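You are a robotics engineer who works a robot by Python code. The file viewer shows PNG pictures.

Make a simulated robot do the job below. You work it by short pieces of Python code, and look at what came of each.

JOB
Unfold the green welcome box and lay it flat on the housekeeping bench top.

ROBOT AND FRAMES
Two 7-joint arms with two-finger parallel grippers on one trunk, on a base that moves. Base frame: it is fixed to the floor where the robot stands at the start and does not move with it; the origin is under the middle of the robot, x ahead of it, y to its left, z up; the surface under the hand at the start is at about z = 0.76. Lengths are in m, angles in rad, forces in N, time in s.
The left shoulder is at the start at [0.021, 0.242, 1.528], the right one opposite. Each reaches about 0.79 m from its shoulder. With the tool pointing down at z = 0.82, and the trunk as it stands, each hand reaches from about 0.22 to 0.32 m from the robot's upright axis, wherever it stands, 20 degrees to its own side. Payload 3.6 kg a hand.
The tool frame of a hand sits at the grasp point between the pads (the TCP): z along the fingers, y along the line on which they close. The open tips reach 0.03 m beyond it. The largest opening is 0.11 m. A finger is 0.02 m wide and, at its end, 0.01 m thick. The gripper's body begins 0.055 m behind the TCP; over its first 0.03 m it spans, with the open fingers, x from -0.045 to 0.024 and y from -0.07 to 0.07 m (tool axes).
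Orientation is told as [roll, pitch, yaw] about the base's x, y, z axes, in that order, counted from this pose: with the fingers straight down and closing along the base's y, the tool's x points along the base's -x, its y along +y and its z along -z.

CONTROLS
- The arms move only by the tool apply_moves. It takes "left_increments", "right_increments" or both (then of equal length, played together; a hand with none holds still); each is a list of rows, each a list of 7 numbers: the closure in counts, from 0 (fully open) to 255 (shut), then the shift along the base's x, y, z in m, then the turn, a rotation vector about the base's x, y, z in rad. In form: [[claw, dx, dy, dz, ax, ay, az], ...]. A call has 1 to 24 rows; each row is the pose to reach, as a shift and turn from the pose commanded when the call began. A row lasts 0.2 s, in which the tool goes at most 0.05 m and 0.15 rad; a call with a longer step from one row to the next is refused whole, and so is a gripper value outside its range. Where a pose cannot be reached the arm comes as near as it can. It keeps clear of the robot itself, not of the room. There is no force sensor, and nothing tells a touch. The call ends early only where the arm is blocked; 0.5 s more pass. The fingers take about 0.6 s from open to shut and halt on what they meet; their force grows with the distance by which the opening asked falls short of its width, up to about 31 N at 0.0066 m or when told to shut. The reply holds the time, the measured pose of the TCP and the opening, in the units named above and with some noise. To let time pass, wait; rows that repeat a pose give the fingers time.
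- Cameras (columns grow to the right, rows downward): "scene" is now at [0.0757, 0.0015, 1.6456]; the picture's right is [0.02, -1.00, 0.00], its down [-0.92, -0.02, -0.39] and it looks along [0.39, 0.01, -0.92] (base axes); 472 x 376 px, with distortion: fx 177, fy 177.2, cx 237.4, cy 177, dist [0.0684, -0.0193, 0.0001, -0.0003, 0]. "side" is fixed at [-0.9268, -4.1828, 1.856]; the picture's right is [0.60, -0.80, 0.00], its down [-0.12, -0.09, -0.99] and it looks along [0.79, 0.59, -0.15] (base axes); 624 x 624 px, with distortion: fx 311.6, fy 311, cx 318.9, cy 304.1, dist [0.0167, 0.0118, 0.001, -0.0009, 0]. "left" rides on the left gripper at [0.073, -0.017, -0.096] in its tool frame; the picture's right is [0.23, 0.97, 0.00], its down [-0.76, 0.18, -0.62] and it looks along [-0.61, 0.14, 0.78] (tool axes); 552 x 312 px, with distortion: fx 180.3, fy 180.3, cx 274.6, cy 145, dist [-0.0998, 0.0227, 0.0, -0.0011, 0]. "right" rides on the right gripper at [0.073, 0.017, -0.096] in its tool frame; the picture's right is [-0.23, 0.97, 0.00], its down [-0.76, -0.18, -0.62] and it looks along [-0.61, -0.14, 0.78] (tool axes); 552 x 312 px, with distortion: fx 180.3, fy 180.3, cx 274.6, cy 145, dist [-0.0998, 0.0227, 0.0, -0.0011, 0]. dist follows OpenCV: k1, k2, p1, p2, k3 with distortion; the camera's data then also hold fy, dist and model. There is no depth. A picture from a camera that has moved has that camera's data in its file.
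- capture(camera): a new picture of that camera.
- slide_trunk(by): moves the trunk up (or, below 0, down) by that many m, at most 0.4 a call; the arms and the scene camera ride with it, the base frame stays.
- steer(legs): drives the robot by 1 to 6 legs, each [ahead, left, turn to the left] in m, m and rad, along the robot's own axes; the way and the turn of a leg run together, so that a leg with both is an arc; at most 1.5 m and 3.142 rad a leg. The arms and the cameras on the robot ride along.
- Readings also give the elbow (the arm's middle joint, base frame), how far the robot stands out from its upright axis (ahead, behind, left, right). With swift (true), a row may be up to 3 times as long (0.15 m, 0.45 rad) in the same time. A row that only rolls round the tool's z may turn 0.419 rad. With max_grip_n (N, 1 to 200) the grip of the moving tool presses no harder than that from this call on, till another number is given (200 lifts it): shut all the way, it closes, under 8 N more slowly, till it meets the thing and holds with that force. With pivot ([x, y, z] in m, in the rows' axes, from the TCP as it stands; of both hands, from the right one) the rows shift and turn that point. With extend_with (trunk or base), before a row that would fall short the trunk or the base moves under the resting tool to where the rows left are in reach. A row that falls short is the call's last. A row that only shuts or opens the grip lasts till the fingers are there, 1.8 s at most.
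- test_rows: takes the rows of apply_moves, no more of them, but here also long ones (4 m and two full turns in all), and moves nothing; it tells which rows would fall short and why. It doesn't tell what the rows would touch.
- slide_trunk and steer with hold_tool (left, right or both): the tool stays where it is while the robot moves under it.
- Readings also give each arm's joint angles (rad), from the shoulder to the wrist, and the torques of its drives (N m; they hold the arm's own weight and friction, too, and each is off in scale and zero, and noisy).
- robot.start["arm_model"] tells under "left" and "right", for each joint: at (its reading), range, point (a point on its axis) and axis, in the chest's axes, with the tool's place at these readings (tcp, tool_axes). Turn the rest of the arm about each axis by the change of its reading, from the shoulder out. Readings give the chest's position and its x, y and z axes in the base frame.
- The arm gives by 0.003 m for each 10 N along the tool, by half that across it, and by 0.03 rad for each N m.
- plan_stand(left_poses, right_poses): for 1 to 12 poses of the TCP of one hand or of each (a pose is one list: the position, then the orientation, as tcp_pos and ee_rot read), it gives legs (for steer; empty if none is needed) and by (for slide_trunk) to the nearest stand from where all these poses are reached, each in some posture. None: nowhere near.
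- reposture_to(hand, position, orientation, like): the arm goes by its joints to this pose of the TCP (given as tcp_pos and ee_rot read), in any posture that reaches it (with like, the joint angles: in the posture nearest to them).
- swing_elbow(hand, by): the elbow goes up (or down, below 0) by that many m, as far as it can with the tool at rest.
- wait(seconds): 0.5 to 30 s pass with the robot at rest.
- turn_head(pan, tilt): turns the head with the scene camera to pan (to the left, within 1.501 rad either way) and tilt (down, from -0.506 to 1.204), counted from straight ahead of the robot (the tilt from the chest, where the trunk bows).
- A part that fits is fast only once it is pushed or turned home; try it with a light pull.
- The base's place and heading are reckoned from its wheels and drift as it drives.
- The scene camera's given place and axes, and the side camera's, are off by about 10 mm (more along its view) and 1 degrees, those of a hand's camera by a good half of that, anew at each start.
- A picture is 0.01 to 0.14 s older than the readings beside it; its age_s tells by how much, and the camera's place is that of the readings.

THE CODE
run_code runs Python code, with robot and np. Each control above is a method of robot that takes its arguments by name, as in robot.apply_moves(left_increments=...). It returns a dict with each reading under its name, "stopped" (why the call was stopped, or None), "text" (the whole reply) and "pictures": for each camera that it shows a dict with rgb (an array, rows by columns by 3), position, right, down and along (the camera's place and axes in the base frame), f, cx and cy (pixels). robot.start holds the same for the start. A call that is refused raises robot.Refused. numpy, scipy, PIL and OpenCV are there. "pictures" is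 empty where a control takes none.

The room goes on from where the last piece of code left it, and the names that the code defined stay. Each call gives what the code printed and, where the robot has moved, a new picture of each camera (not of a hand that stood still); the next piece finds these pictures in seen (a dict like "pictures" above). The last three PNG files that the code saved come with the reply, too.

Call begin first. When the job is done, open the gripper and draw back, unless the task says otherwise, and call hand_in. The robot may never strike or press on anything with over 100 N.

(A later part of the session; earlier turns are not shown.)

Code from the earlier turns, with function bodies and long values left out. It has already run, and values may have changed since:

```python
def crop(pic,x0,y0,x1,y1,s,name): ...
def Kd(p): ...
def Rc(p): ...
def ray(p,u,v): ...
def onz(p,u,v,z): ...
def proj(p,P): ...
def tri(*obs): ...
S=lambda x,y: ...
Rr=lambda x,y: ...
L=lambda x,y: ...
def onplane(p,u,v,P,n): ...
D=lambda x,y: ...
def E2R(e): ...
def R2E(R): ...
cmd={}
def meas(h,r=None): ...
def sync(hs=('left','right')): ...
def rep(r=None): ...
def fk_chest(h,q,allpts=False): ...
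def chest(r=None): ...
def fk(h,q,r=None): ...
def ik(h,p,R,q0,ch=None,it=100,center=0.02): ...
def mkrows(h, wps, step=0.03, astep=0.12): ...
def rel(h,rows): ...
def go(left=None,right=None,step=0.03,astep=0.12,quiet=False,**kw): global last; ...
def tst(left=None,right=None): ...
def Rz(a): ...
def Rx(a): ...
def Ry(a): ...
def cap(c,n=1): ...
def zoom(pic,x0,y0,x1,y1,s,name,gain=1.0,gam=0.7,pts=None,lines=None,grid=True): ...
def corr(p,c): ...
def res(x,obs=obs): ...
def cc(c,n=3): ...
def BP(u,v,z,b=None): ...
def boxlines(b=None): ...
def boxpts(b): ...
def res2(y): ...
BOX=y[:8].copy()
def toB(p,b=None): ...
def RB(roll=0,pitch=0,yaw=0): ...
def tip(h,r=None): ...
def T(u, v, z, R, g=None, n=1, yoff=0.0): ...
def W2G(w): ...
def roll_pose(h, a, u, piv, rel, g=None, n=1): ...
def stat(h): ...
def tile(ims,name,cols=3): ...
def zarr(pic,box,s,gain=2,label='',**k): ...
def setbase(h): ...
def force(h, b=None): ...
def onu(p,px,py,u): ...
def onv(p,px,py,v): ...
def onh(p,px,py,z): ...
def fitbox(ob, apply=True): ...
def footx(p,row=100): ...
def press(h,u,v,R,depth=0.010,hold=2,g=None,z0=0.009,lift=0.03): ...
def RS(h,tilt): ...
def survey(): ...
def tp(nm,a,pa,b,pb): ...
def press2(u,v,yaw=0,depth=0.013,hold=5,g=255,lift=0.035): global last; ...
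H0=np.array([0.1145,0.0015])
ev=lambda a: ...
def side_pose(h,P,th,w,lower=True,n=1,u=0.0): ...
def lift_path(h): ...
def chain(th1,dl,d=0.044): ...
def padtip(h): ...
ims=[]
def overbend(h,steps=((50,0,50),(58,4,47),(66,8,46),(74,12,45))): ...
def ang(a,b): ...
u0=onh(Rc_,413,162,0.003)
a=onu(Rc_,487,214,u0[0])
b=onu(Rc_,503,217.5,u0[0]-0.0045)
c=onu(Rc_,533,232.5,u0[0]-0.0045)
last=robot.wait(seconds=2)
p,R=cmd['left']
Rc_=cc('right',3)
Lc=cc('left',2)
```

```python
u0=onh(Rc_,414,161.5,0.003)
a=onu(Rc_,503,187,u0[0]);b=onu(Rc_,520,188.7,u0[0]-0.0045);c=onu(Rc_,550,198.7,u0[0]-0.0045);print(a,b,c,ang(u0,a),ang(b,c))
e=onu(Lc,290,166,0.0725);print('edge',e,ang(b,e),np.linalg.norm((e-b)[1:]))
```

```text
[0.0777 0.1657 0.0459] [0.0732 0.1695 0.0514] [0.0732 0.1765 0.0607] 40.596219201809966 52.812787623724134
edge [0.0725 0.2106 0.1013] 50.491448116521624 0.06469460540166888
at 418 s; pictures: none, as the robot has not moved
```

```python
def overbend2(h,E,th,steps,wf=0.0042,d=0.037):
    E=np.array(E)
    go(**{h:[side_pose(h,E+0.015*ev(th),th,0.022,False,2),side_pose(h,E-0.029*ev(th),th,0.022,False,4),side_pose(h,E-0.029*ev(th),th,wf,False,4)]},quiet=True);print('w',last[h+'_grip_width']);setbase(h)
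    for th1,dl,tt in steps:
        ok=go(**{h:[side_pose(h,chain(th1,dl,d),tt,wf,False,3)]},quiet=True);print(th1,tip(h),last[h+'_grip_width'],force(h))
        if not ok:break
overbend2('left',(0.2117,0.1003),51,((50,0,47),(60,6,43),(70,11,41),(78,15,40)))
Rc_=cc('right',3);zoom(Rc_,380,100,552,280,4.5,'b.png',gain=1.6)
Lc=cc('left',2);zoom(Lc,170,0,370,200,4,'a.png',gain=1.4)
```

```text
w 0.0041
50 [0.     0.185  0.0867] 0.0044 [-0.1613 -0.8747  0.0145]
60 [-0.0014  0.176   0.093 ] 0.0048 [-0.9381 -1.0018  1.6255]
70 [-0.0003  0.1655  0.0966] 0.0049 [ 0.334  -2.4019  0.4828]
78 [-0.0009  0.1563  0.1005] 0.0052 [-1.4731 -3.2913  0.9521]
at 425 s; pictures: scene, left, side, b.png, a.png
```

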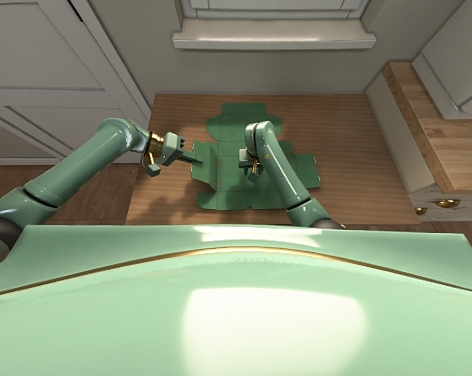

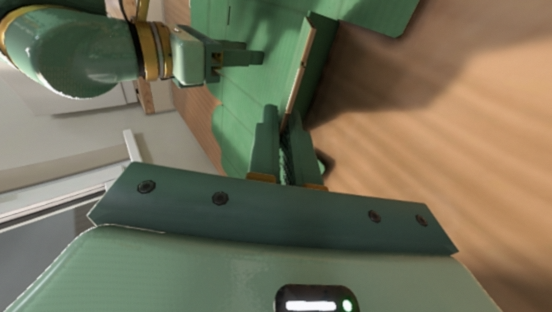

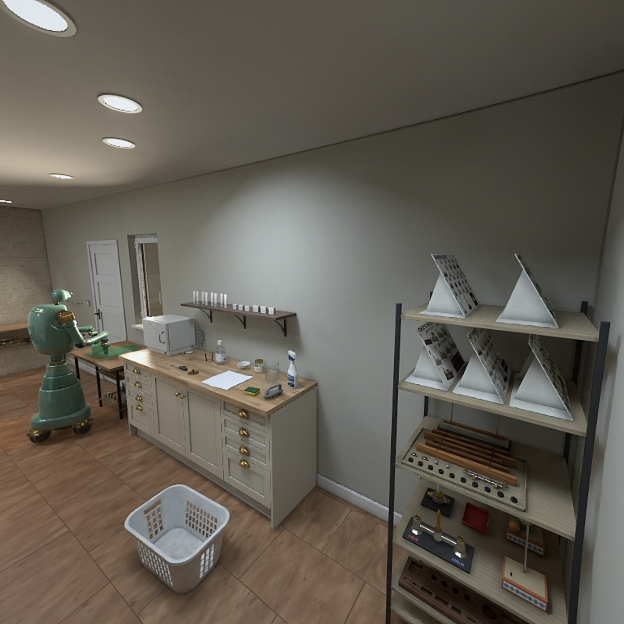

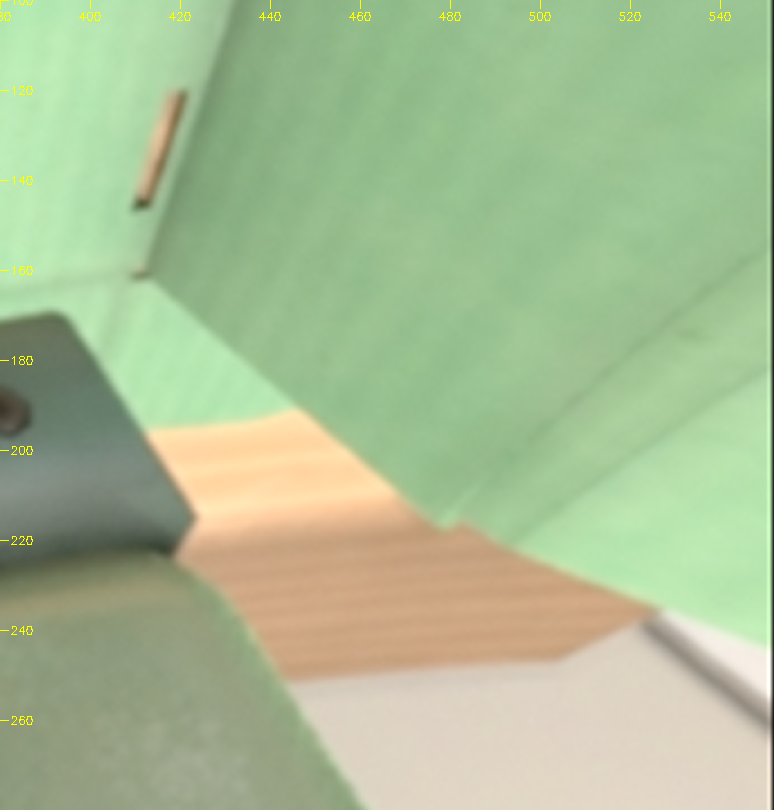

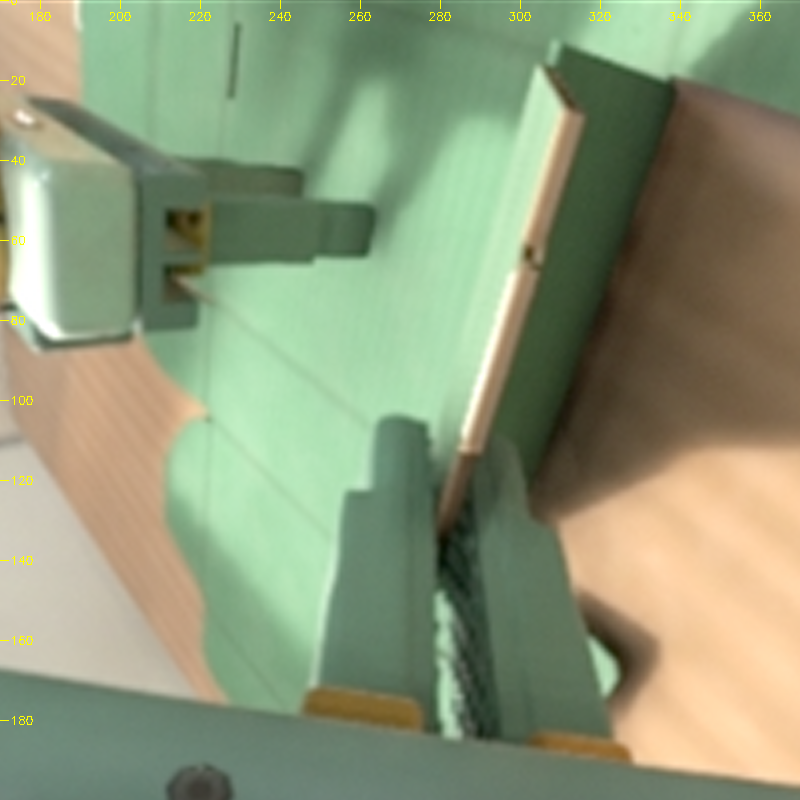

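```python
u0=onh(Rc_,413.5,161.5,0.003)
a=onu(Rc_,478.5,217.5,u0[0]);b=onu(Rc_,495,221.5,u0[0]-0.0045);c=onu(Rc_,550,244,u0[0]-0.0045);print(a,b,c,ang(u0,a),ang(b,c))
last=robot.wait(seconds=2)
def unfork(h):
    go(**{h:[side_pose(h,chain(62,4,0.038),50,0.0045,False,5),side_pose(h,chain(54,0,0.038),52,0.035,False,3)]},quiet=True)
    p,R=cmd[h];go(**{h:[(p-R[:,2]*0.05,R)]},step=0.015,quiet=True)
unfork('left')
Rc_=cc('right',3);zoom(Rc_,380,100,552,260,4.5,'b.png',gain=1.6)
Lc=cc('left',2);zoom(Lc,200,0,370,200,4.5,'a.png',gain=1.4)
```

```text
[0.0776 0.1283 0.068 ] [0.0731 0.132  0.0738] [0.0731 0.1455 0.088 ] 78.48383574251989 46.59802270298646
at 430 s; pictures: scene, left, side, b.png, a.png
```

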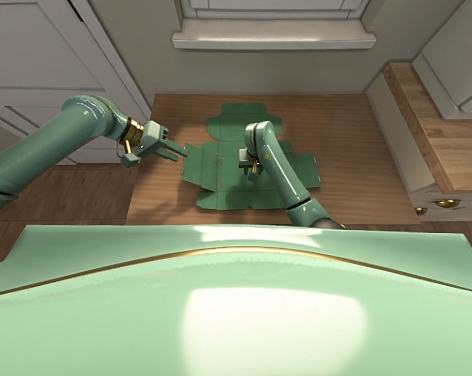

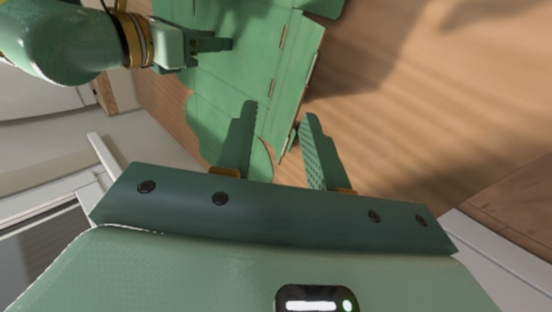

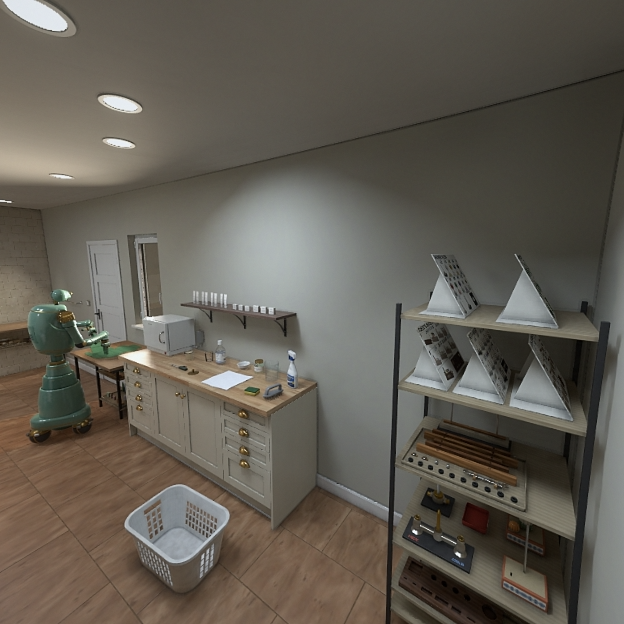

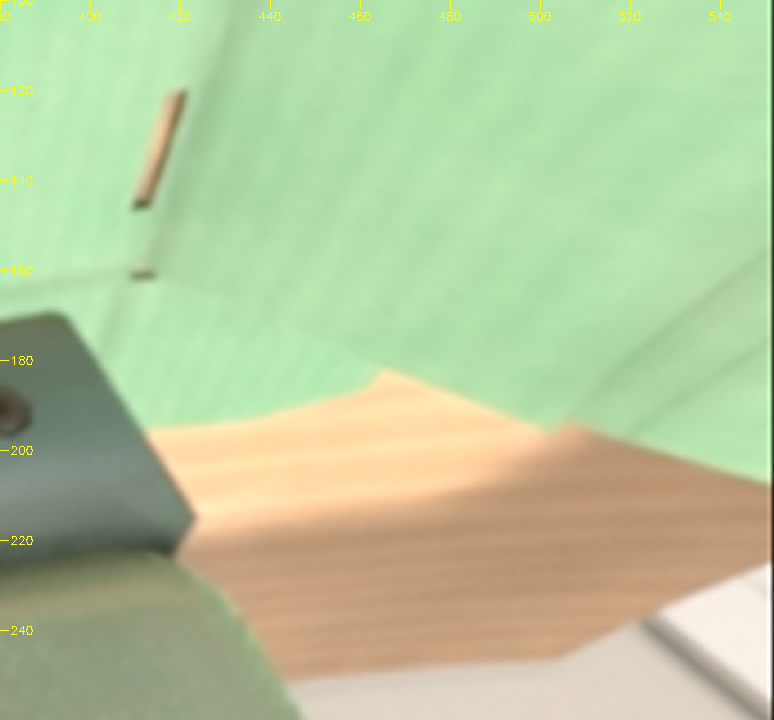

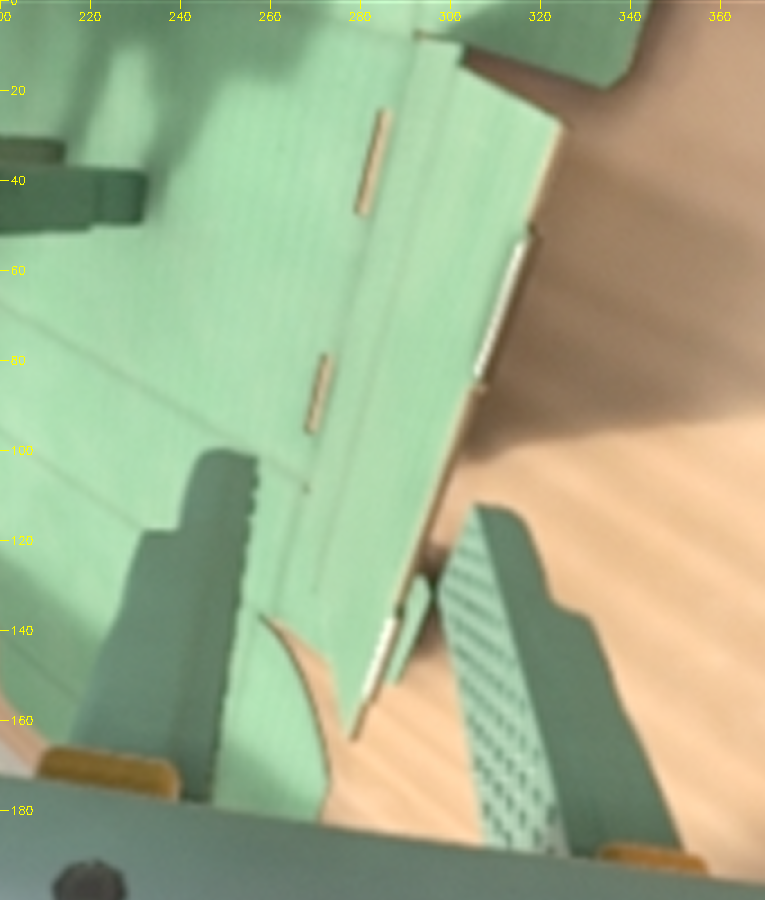

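```python
u0=onh(Rc_,414,161.5,0.003)
a=onu(Rc_,501.5,196,u0[0]);b=onu(Rc_,520,198.5,u0[0]-0.0045);c=onu(Rc_,550,207.3,u0[0]-0.0045);print(a,b,c,ang(u0,a),ang(b,c))
e=onu(Lc,278,164.5,0.0725);print('edge',e,ang(b,e),np.linalg.norm((e-b)[1:]))
def laydown(h):
    s=1 if h=='left' else -1
    go(**{h:[T(0,s*0.235,0.14,RB(-s*25),255),T(0,s*0.16,0.125,RB(0)),T(0,s*0.135,0.065,RB())]},quiet=True)
    go(**{h:[T(0,s*0.150,0.045,RB()),T(0,s*0.158,0.025,RB()),T(0,s*0.160,0.010,RB())]},step=0.01,quiet=True)
    press(h,0,s*0.160,RB(),0.003,1,lift=0.02)
    go(**{h:[T(0,s*0.130,0.02,RB(),W2G(0.02),2)]},quiet=True)
laydown('left')
press('left',0,0.131,RB(),0.010,3,lift=0)
Lc=cc('left',2);zoom(Lc,150,0,500,200,3,'a.png',gain=1.4)
```

```text
[0.0778 0.1576 0.0535] [0.0733 0.1617 0.0591] [0.0733 0.1699 0.0666] 50.24106501759751 42.63867300365493
edge [0.0725 0.2087 0.1015] 42.09942089734249 0.06334057159034753
press left [-0.0019  0.1587  0.0019] [-0.5287 -1.6691 -9.712 ]
press left [-0.0004  0.1308  0.0027] [ -0.538   -1.8597 -26.577 ]
at 444 s; pictures: scene, left, side, a.png
```

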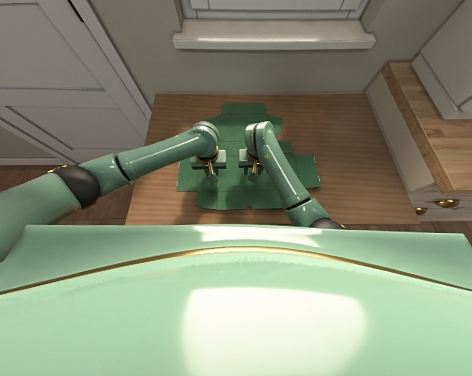

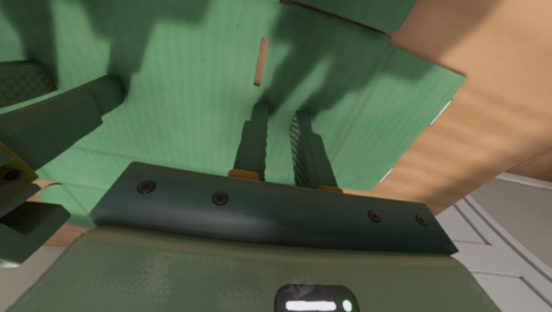

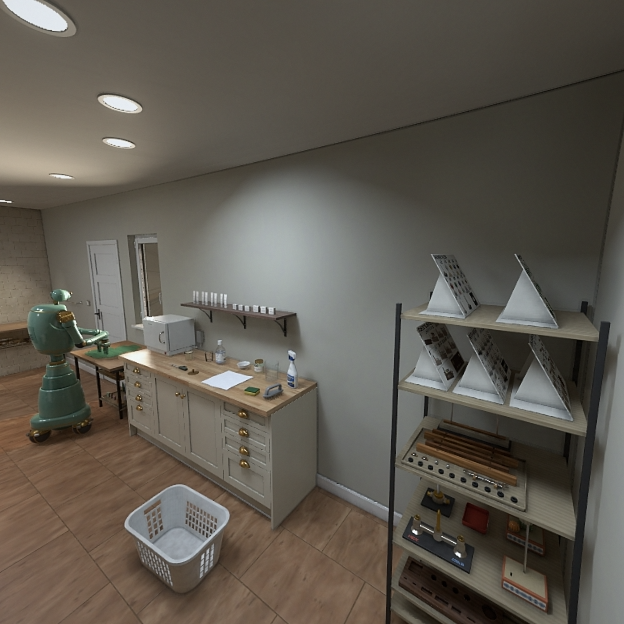

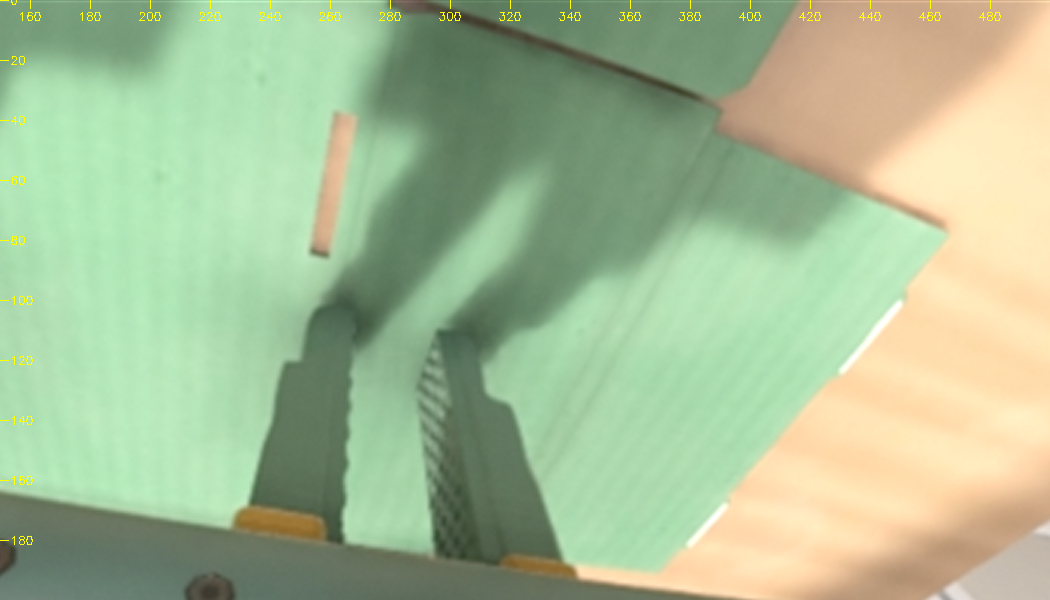

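```python
go(right=[T(0,-0.02,0.012,RB(),None,3),T(0,-0.05,0.07,RB()),T(0,-0.27,0.09,RB(15),W2G(0.026))],quiet=True);stat('right')
def resync(h):
    go(**{h:[(None,None,None,2)]},quiet=True);sync([h])
resync('right')
go(left=[T(0,0.131,0.012,RB(),None,3),T(0,0.12,0.04,RB()),T(0,0.02,0.03,RB(),W2G(0.04))],quiet=True);stat('left')
press('left',0.0,0.02,RB(),0.006,0,lift=0)
ok=go(right=[T(0,-0.29,0.07,RB(50)),side_pose('right',(0.275,0.02),40,0.026),side_pose('right',(0.268,0.0088),40,0.026,n=3)],step=0.02,quiet=True);setbase('right');print(padtip('right'))
if ok:
    go(right=[side_pose('right',(0.247,0.0085),40,0.026,n=4)],quiet=True);print(padtip('right'),force('right'))
Rc_=cc('right',2);zoom(Rc_,150,0,420,200,3.6,'a.png',gain=1.4)
```

```text
right tip [-0.0014 -0.2709  0.092 ] err [-1.4 -0.9  2. ] rot [15.1 -0.6  0.3] w 0.0257 tq [9.32 5.64 1.96 6.25 0.15 0.3  0.11]
left tip [0.0013 0.0203 0.0316] err [1.3 0.3 1.6] rot [ 0.1 -0.1 -0.5] w 0.04 tq [12.96 -3.54  4.13  5.23  0.    0.13 -0.02]
press left [-0.0018  0.0201  0.003 ] [ -1.517   -3.1482 -18.0206]
[ 0.0003 -0.2679  0.008 ]
[ 0.0007 -0.245   0.0092] [ 0.8945 -0.0927  0.8368]
at 457 s; pictures: scene, right, left, side, a.png
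```

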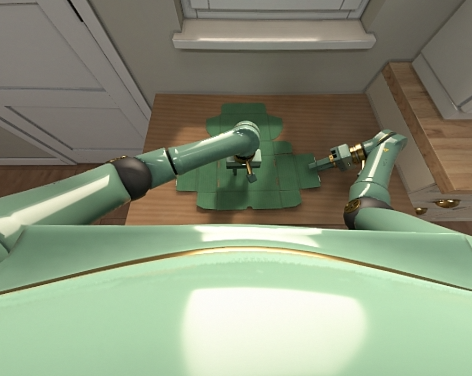

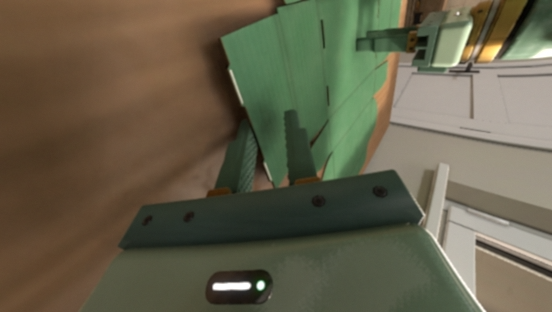

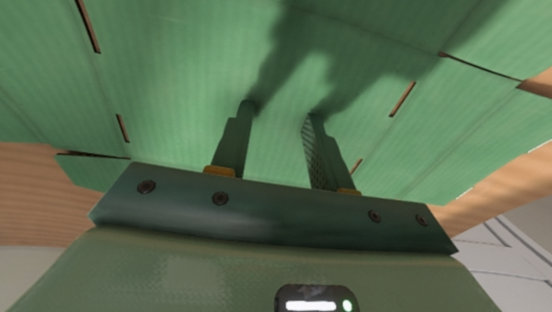

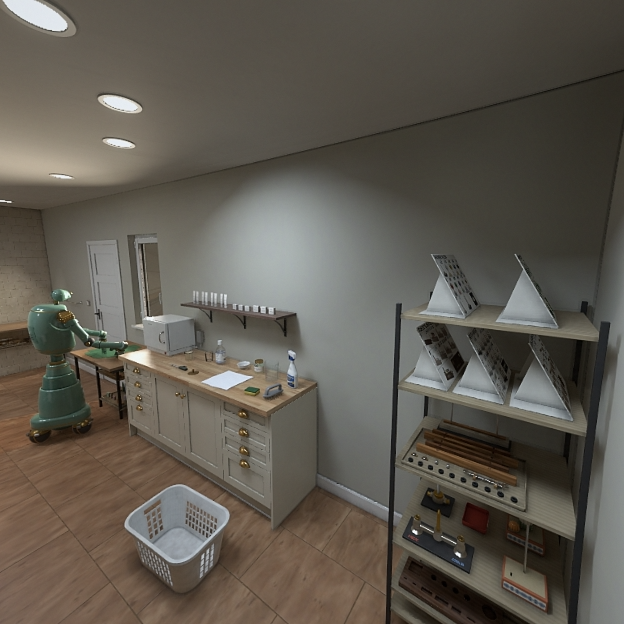

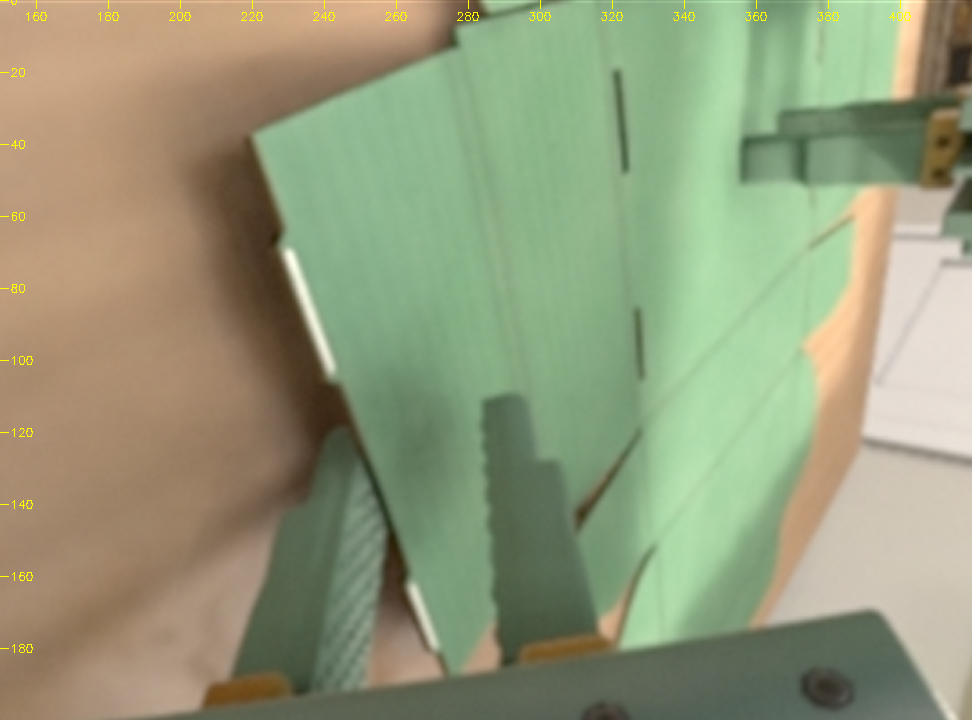

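```python
for wp in lift_path('right'):
    ok=go(right=[wp],quiet=True);print(padtip('right'),force('right'))
    if not ok:break
Rc_=cc('right',2);zoom(Rc_,180,0,380,200,4,'a.png',gain=1.4)
if ok:
    P=H0+0.139*ev(46)-0.029*ev(56)
    go(right=[side_pose('right',P,58,0.016,n=2),side_pose('right',P,58,0.0042,n=3),(None,None,None,2)],quiet=True);print('w',last['right_grip_width']);setbase('right')
    for th1,dl,tt in ((50,0,48),(60,6,44),(68,10,43),(75,13,42)):
        ok=go(right=[side_pose('right',chain(th1,dl,0.037),tt,0.0042,False,3)],quiet=True);print(th1,tip('right'),last['right_grip_width'],force('right'))
        if not ok:break
Lc=cc('left',3);zoom(Lc,0,100,172,280,4.5,'b.png',gain=1.8)
```

```text
[-0.0001 -0.2433  0.0235] [-1.6172 -2.7855  4.4314]
[-0.0006 -0.2363  0.0391] [-2.2258 -2.8     5.0865]
[-0.0009 -0.2255  0.0562] [-2.4656 -2.3659  4.7781]
[-0.0028 -0.2103  0.0703] [-0.8692 -1.5322  3.828 ]
[-0.0003 -0.1977  0.0824] [-1.2683 -0.3955  2.4808]
w 0.0036
50 [-0.0003 -0.1856  0.0861] 0.0042 [ -3.7164 -10.6092   5.0109]
60 [-0.0002 -0.1768  0.0927] 0.0042 [ -1.3881 -10.7299   3.7483]
68 [-0.0009 -0.1686  0.0959] 0.004 [ -1.7423 -10.3254   2.9211]
75 [-0.0003 -0.1604  0.0997] 0.0045 [-0.3365 -9.9277  2.6532]
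at 467 s; pictures: scene, right, side, a.png, b.png
```

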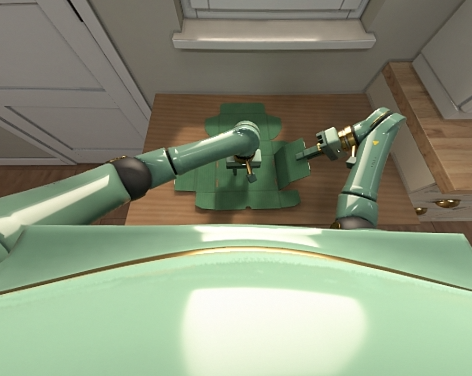

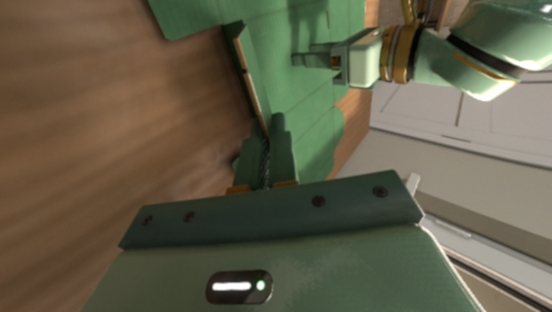

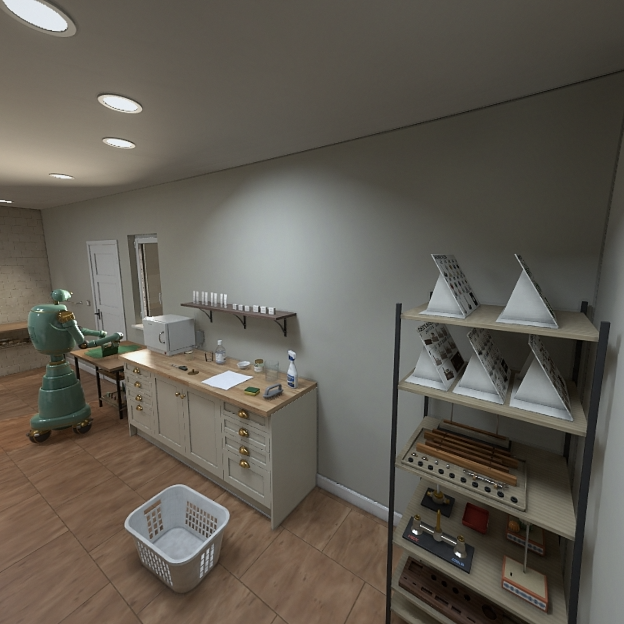

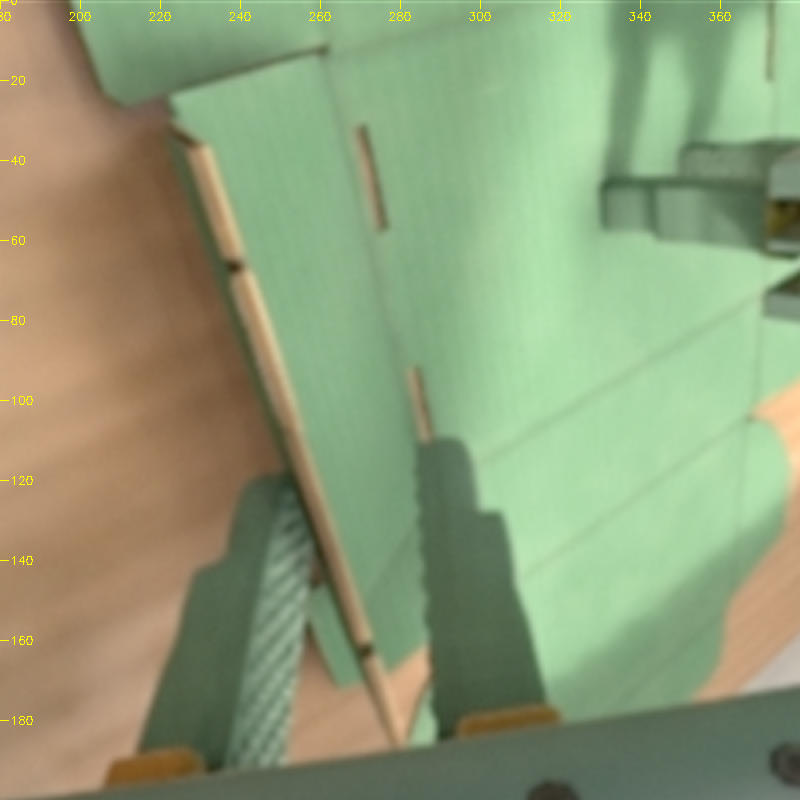

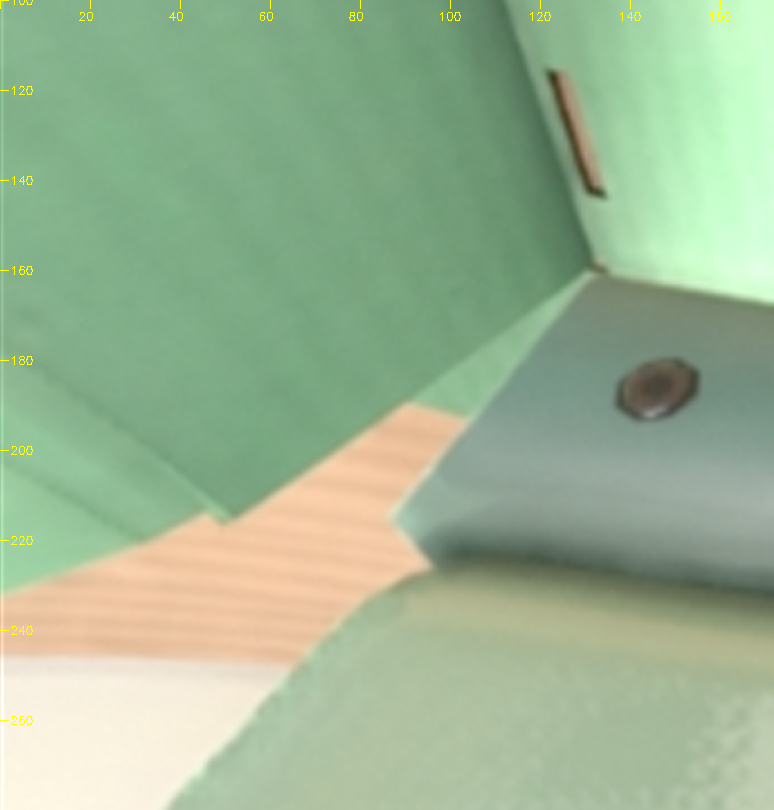

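```python
u0=onh(Lc,131,159.3,0.003);print(u0)
a=onu(Lc,50,216.5,u0[0]);b=onu(Lc,32,220.3,u0[0]-0.0045);c=onu(Lc,0,232.3,u0[0]-0.0045);print(a,b,c,ang(u0,a),ang(b,c))
last=robot.wait(seconds=2)
unfork('right')
Lc=cc('left',3);zoom(Lc,0,100,172,260,4.5,'b.png',gain=1.8)
Rc_=cc('right',2);zoom(Rc_,190,0,360,200,4.5,'a.png',gain=1.4)
```

```text
[ 0.0739 -0.1112  0.003 ]
[ 0.0739 -0.1301  0.0674] [ 0.0694 -0.1329  0.0726] [ 0.0694 -0.14    0.08  ] 73.69585744372836 46.538496801408066
at 473 s; pictures: scene, right, side, b.png, a.png
```

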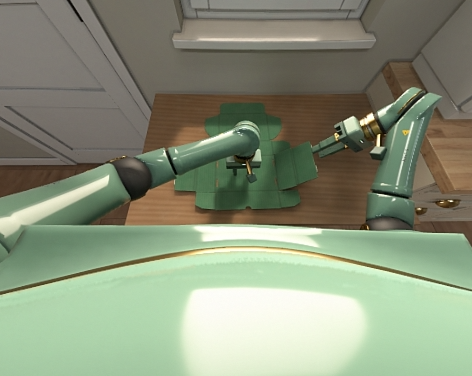

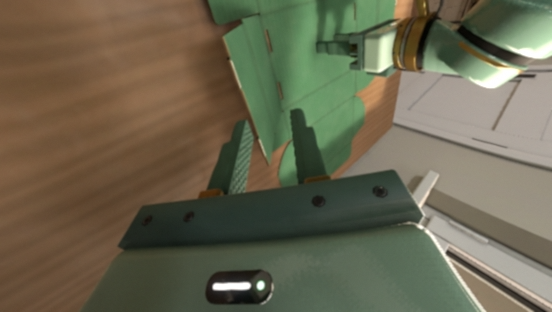

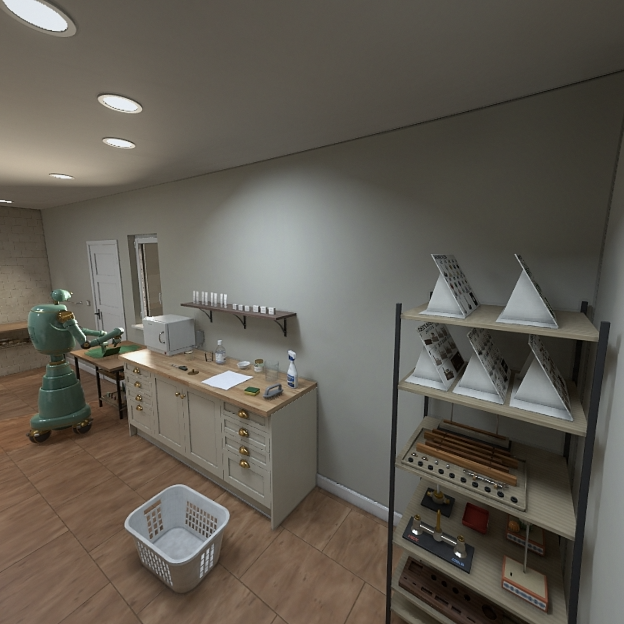

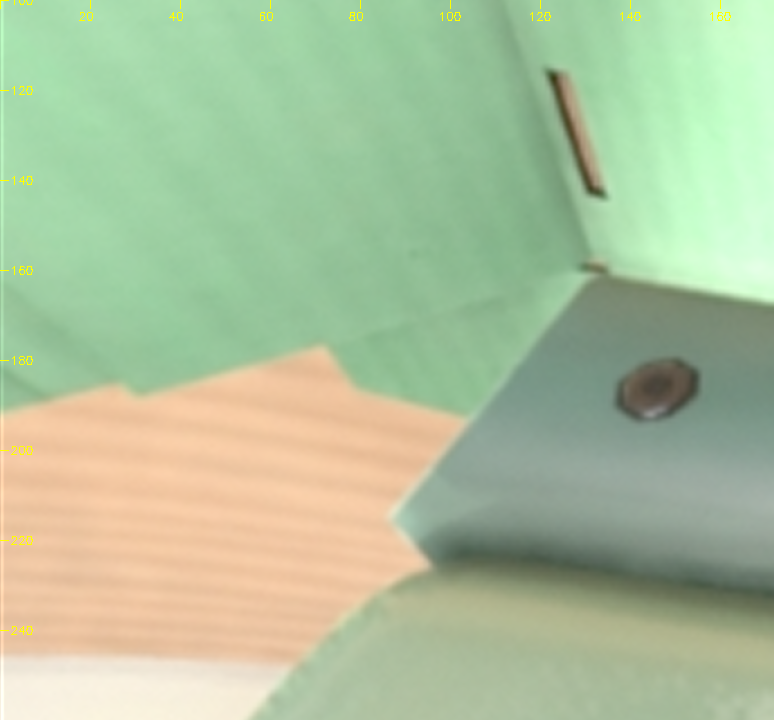

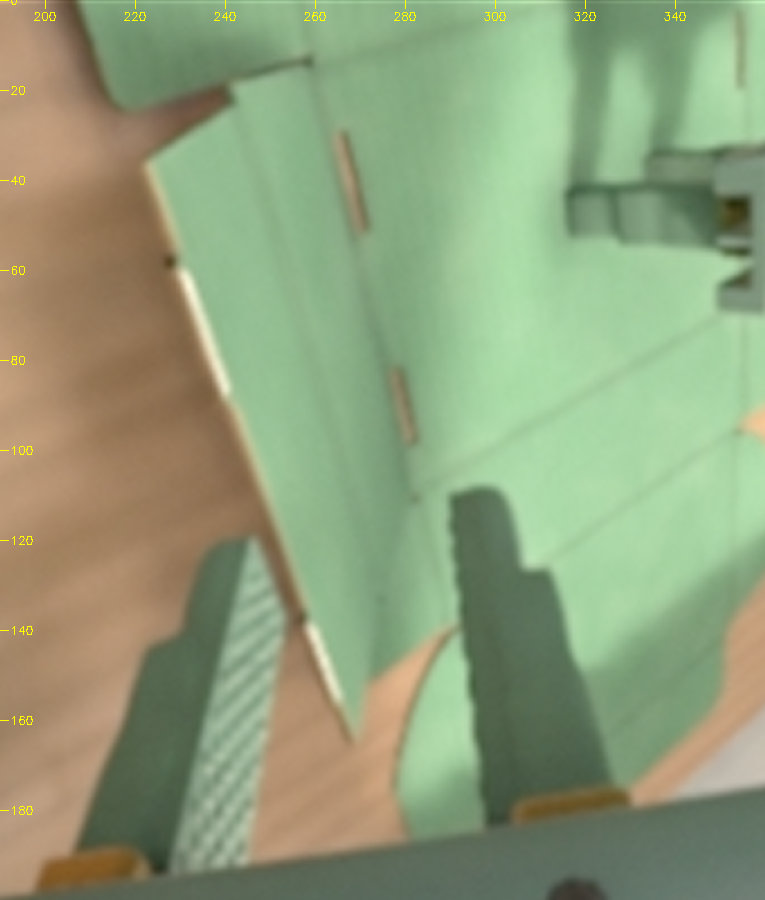

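```python
a=onu(Lc,30,188.5,u0[0]);b=onu(Lc,12,188.5,u0[0]-0.0045);e=onu(Rc_,268.5,165,0.067);print(ang(u0,a),ang(b,e),e)
go(left=[T(0,0.02,0.012,RB(),None,3),T(0,0.05,0.012,RB(),None,2)],quiet=True);press('left',0,0.05,RB(),0.005,0,lift=0)
laydown('right')
press('right',0,-0.127,RB(),0.010,3,lift=0.05)
go(left=[T(0,0.05,0.012,RB(),None,3),T(-0.01,0.15,0.09,RB(0,0,-45))],right=[T(-0.01,-0.18,0.09,RB(0,0,45))],quiet=True)
SV=survey()
tile([zarr(SV['Lh'],(160,10,400,150),4.2,1.3,'Lh'),zarr(SV['Ll'],(160,10,400,150),4.2,1.3,'Ll')],'a.png',1)
tile([zarr(SV['Rh'],(160,10,400,150),4.2,1.3,'Rh'),zarr(SV['Rl'],(160,10,400,150),4.2,1.3,'Rl')],'b.png',1)
```

```text
42.4181724460858 46.71278812125596 [ 0.067  -0.2124  0.1024]
press left [-0.0016  0.0499  0.0024] [  1.3825  -1.9046 -16.6435]
press right [-0.002 -0.159  0.004] [ 0.0206 -1.0342 -8.6995]
press right [-0.001  -0.1271  0.002 ] [  5.9784   3.3779 -33.1444]
at 497 s; pictures: scene, right, left, side, a.png, b.png
```

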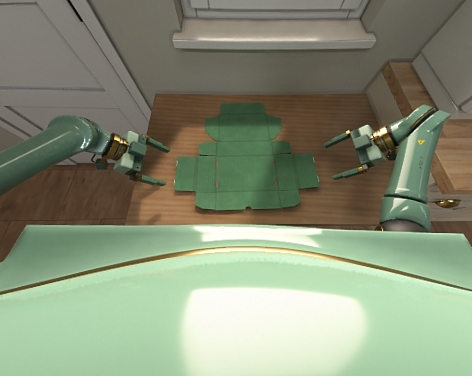

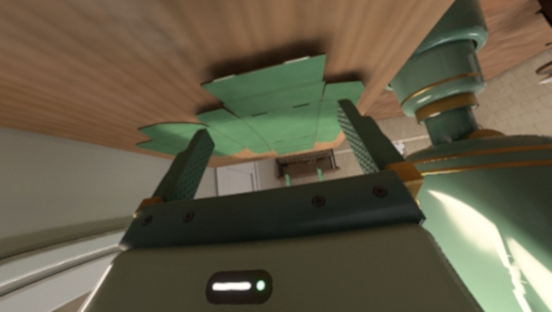

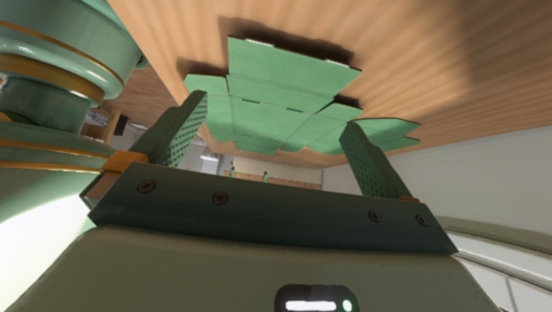

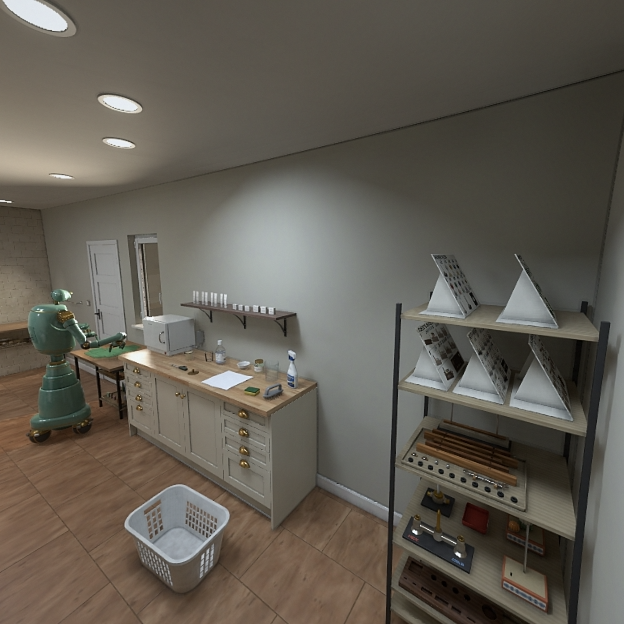

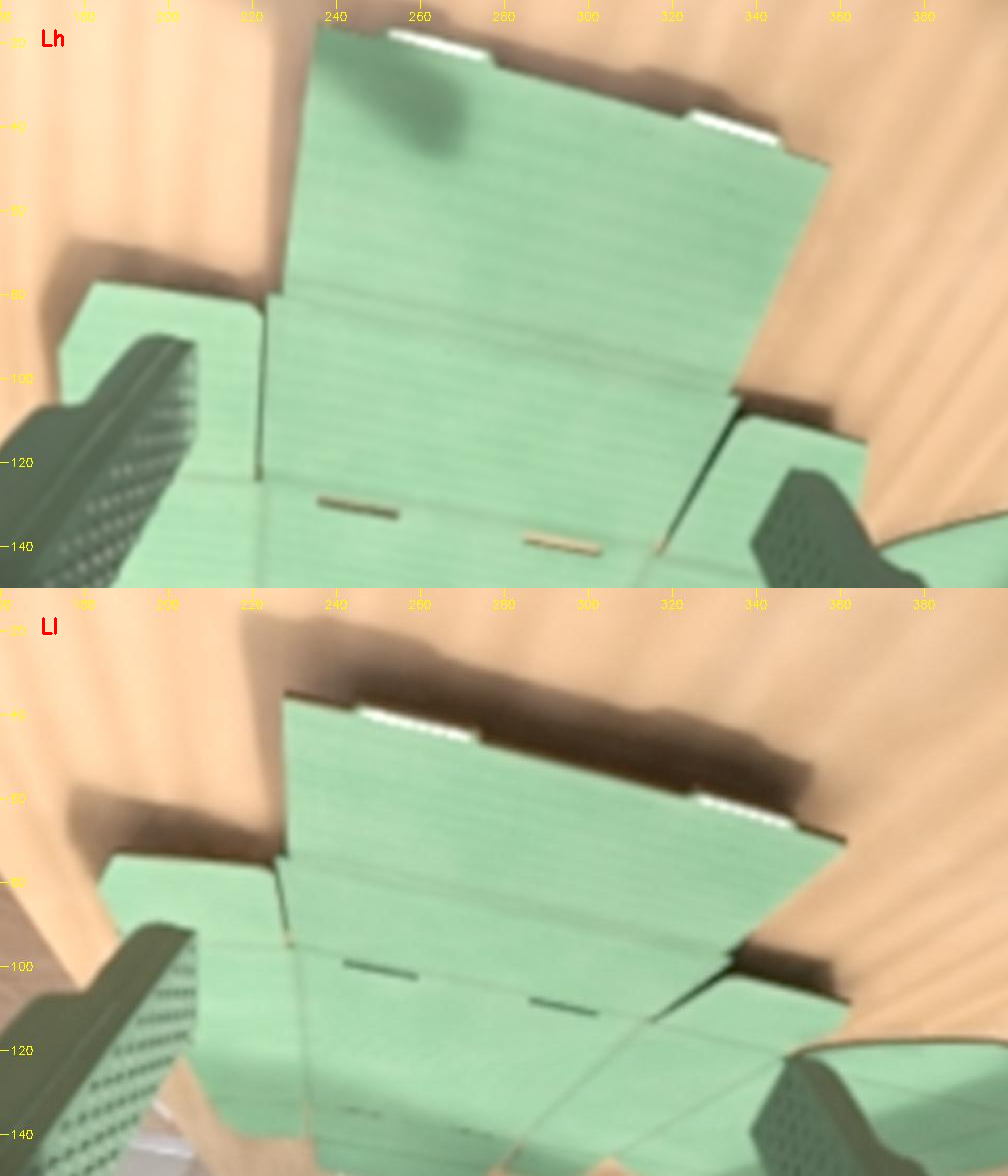

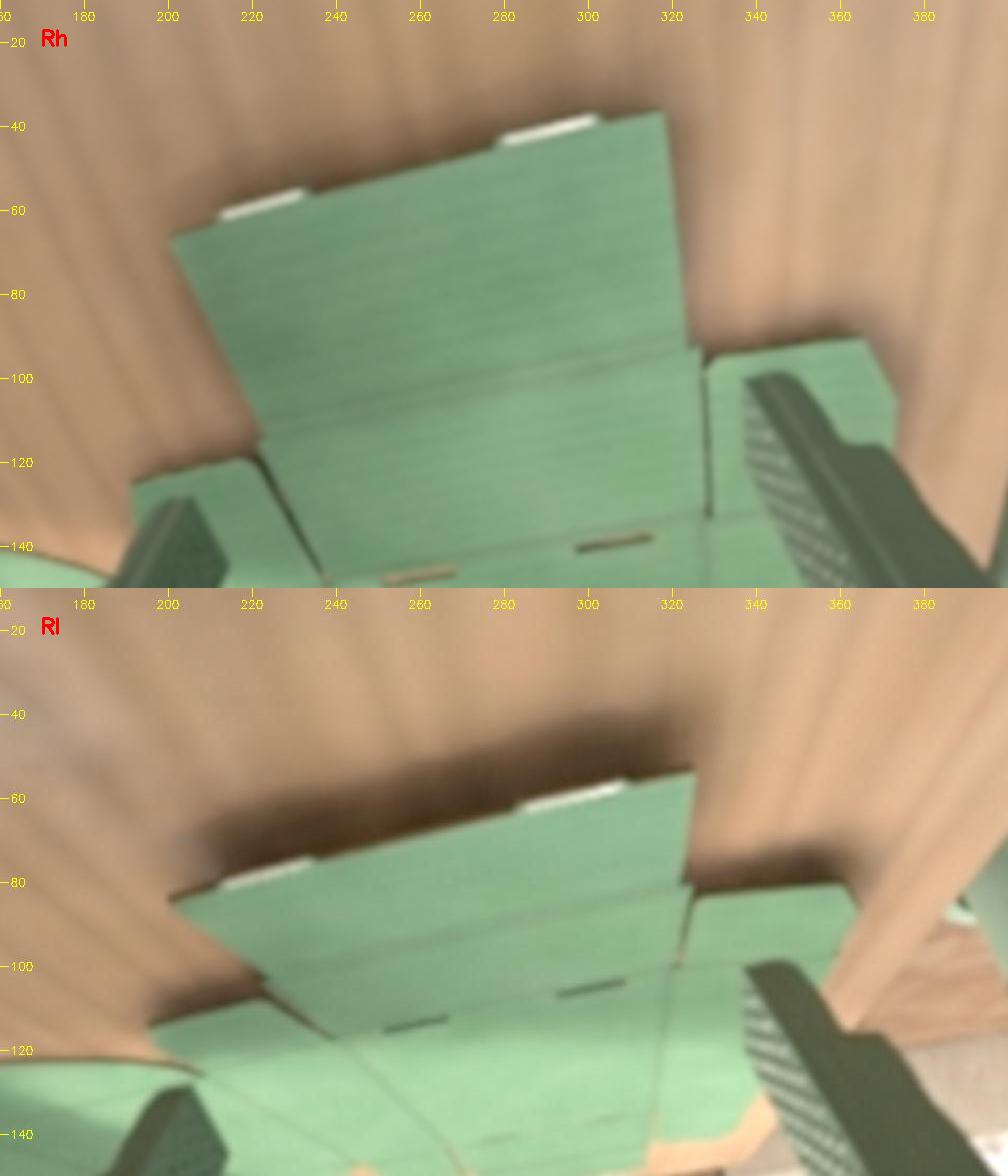

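```python
tp('L flap front','Lh',(235,16),'Ll',(227.5,36))
tp('L flap back','Lh',(357.5,49),'Ll',(361.5,71))
tp('L wall front','Lh',(223.5,80),'Ll',(226,74))
tp('L wall back','Lh',(336,104.5),'Ll',(335.5,97.5))
tp('L ear front','Lh',(182.5,77),'Ll',(187,73.5))
tp('L ear back','Lh',(366.5,115.5),'Ll',(362.5,108.7))
tp('L slot','Lh',(255,132.5),'Ll',(259.5,102.7))
tp('R flap front','Rh',(318,36),'Rl',(325.5,54))
tp('R flap back','Rh',(200,67),'Rl',(200,84.5))
tp('R wall front','Rh',(326.5,92.5),'Rl',(324.5,80.5))
tp('R ear front','Rh',(365.5,90.5),'Rl',(361,80.5))
tp('R ear back','Rh',(191,125),'Rl',(195,114.5))
tp('R slot','Rh',(297,140.5),'Rl',(292.5,107))
```

```text
L flap front [-0.0665  0.2601  0.0153] [0.0001, 0.0001]
L flap back [0.0701 0.2606 0.0152] [0.0001, 0.0001]
L wall front [-0.0741  0.1879  0.0091] [0.0002, 0.0002]
L wall back [0.0797 0.1869 0.0055] [0.0003, 0.0003]
L ear front [-0.122   0.1853  0.0181] [0.0002, 0.0002]
L ear back [0.1275 0.1835 0.0106] [0.0005, 0.0005]
L slot [-0.0227  0.1127  0.0025] [0.0001, 0.0001]
R flap front [-0.0712 -0.2508  0.0228] [0.0002, 0.0002]
R flap back [ 0.0641 -0.2504  0.0218] [0.0001, 0.0001]
R wall front [-0.078  -0.1798  0.0093] [0.0004, 0.0004]
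R ear front [-0.126  -0.1763  0.0183] [0.0007, 0.0007]
R ear back [ 0.1186 -0.1781  0.0156] [0.0001, 0.0001]
R slot [-0.0273 -0.1069  0.0049] [0.0004, 0.0004]
at 497 s; pictures: none, as the robot has not moved
```

```python
BOX[:2]=BP(0,0.005,0)[:2]
go(left=[T(0,0.2,0.10,RB(0,0,-40),W2G(0.04)),T(0.0,0.04,0.05,RB())],right=[T(0,-0.29,0.10,RB(20,0,30),W2G(0.026)),T(0,-0.29,0.07,RB(50))],quiet=True)
press('left',0.0,0.04,RB(),0.006,0,lift=0)
ok=go(right=[side_pose('right',(0.275,0.02),40,0.026),side_pose('right',(0.268,0.0088),40,0.026,n=3)],step=0.02,quiet=True);setbase('right');print(padtip('right'))
if ok:
    go(right=[side_pose('right',(0.248,0.0085),40,0.026,n=4)],quiet=True);print(padtip('right'),force('right'))
    for wp in lift_path('right'):
        ok=go(right=[wp],quiet=True);print(padtip('right'),force('right'))
        if not ok:break
Rc_=cc('right',2);zoom(Rc_,180,0,380,200,4,'a.png',gain=1.4)
```

```text
press left [-0.0019  0.0407  0.0024] [  0.0271  -2.5438 -18.8261]
[-0.0005 -0.2679  0.0085]
[-0.0009 -0.2484  0.0072] [-0.277   4.7909 -1.1439]
[-0.0007 -0.2426  0.0221] [-0.3198 -0.2968  2.7835]
[-0.0021 -0.2362  0.0388] [-0.7691  0.0219  2.9516]
[ 0.0007 -0.2244  0.056 ] [-0.7298  0.7236  1.3062]
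[-0.0017 -0.2104  0.0715] [-0.4163  1.2657  1.9829]
[-0.0011 -0.1979  0.0821] [ 0.5116  2.1097 -0.1687]
at 510 s; pictures: scene, right, left, side, a.png
```

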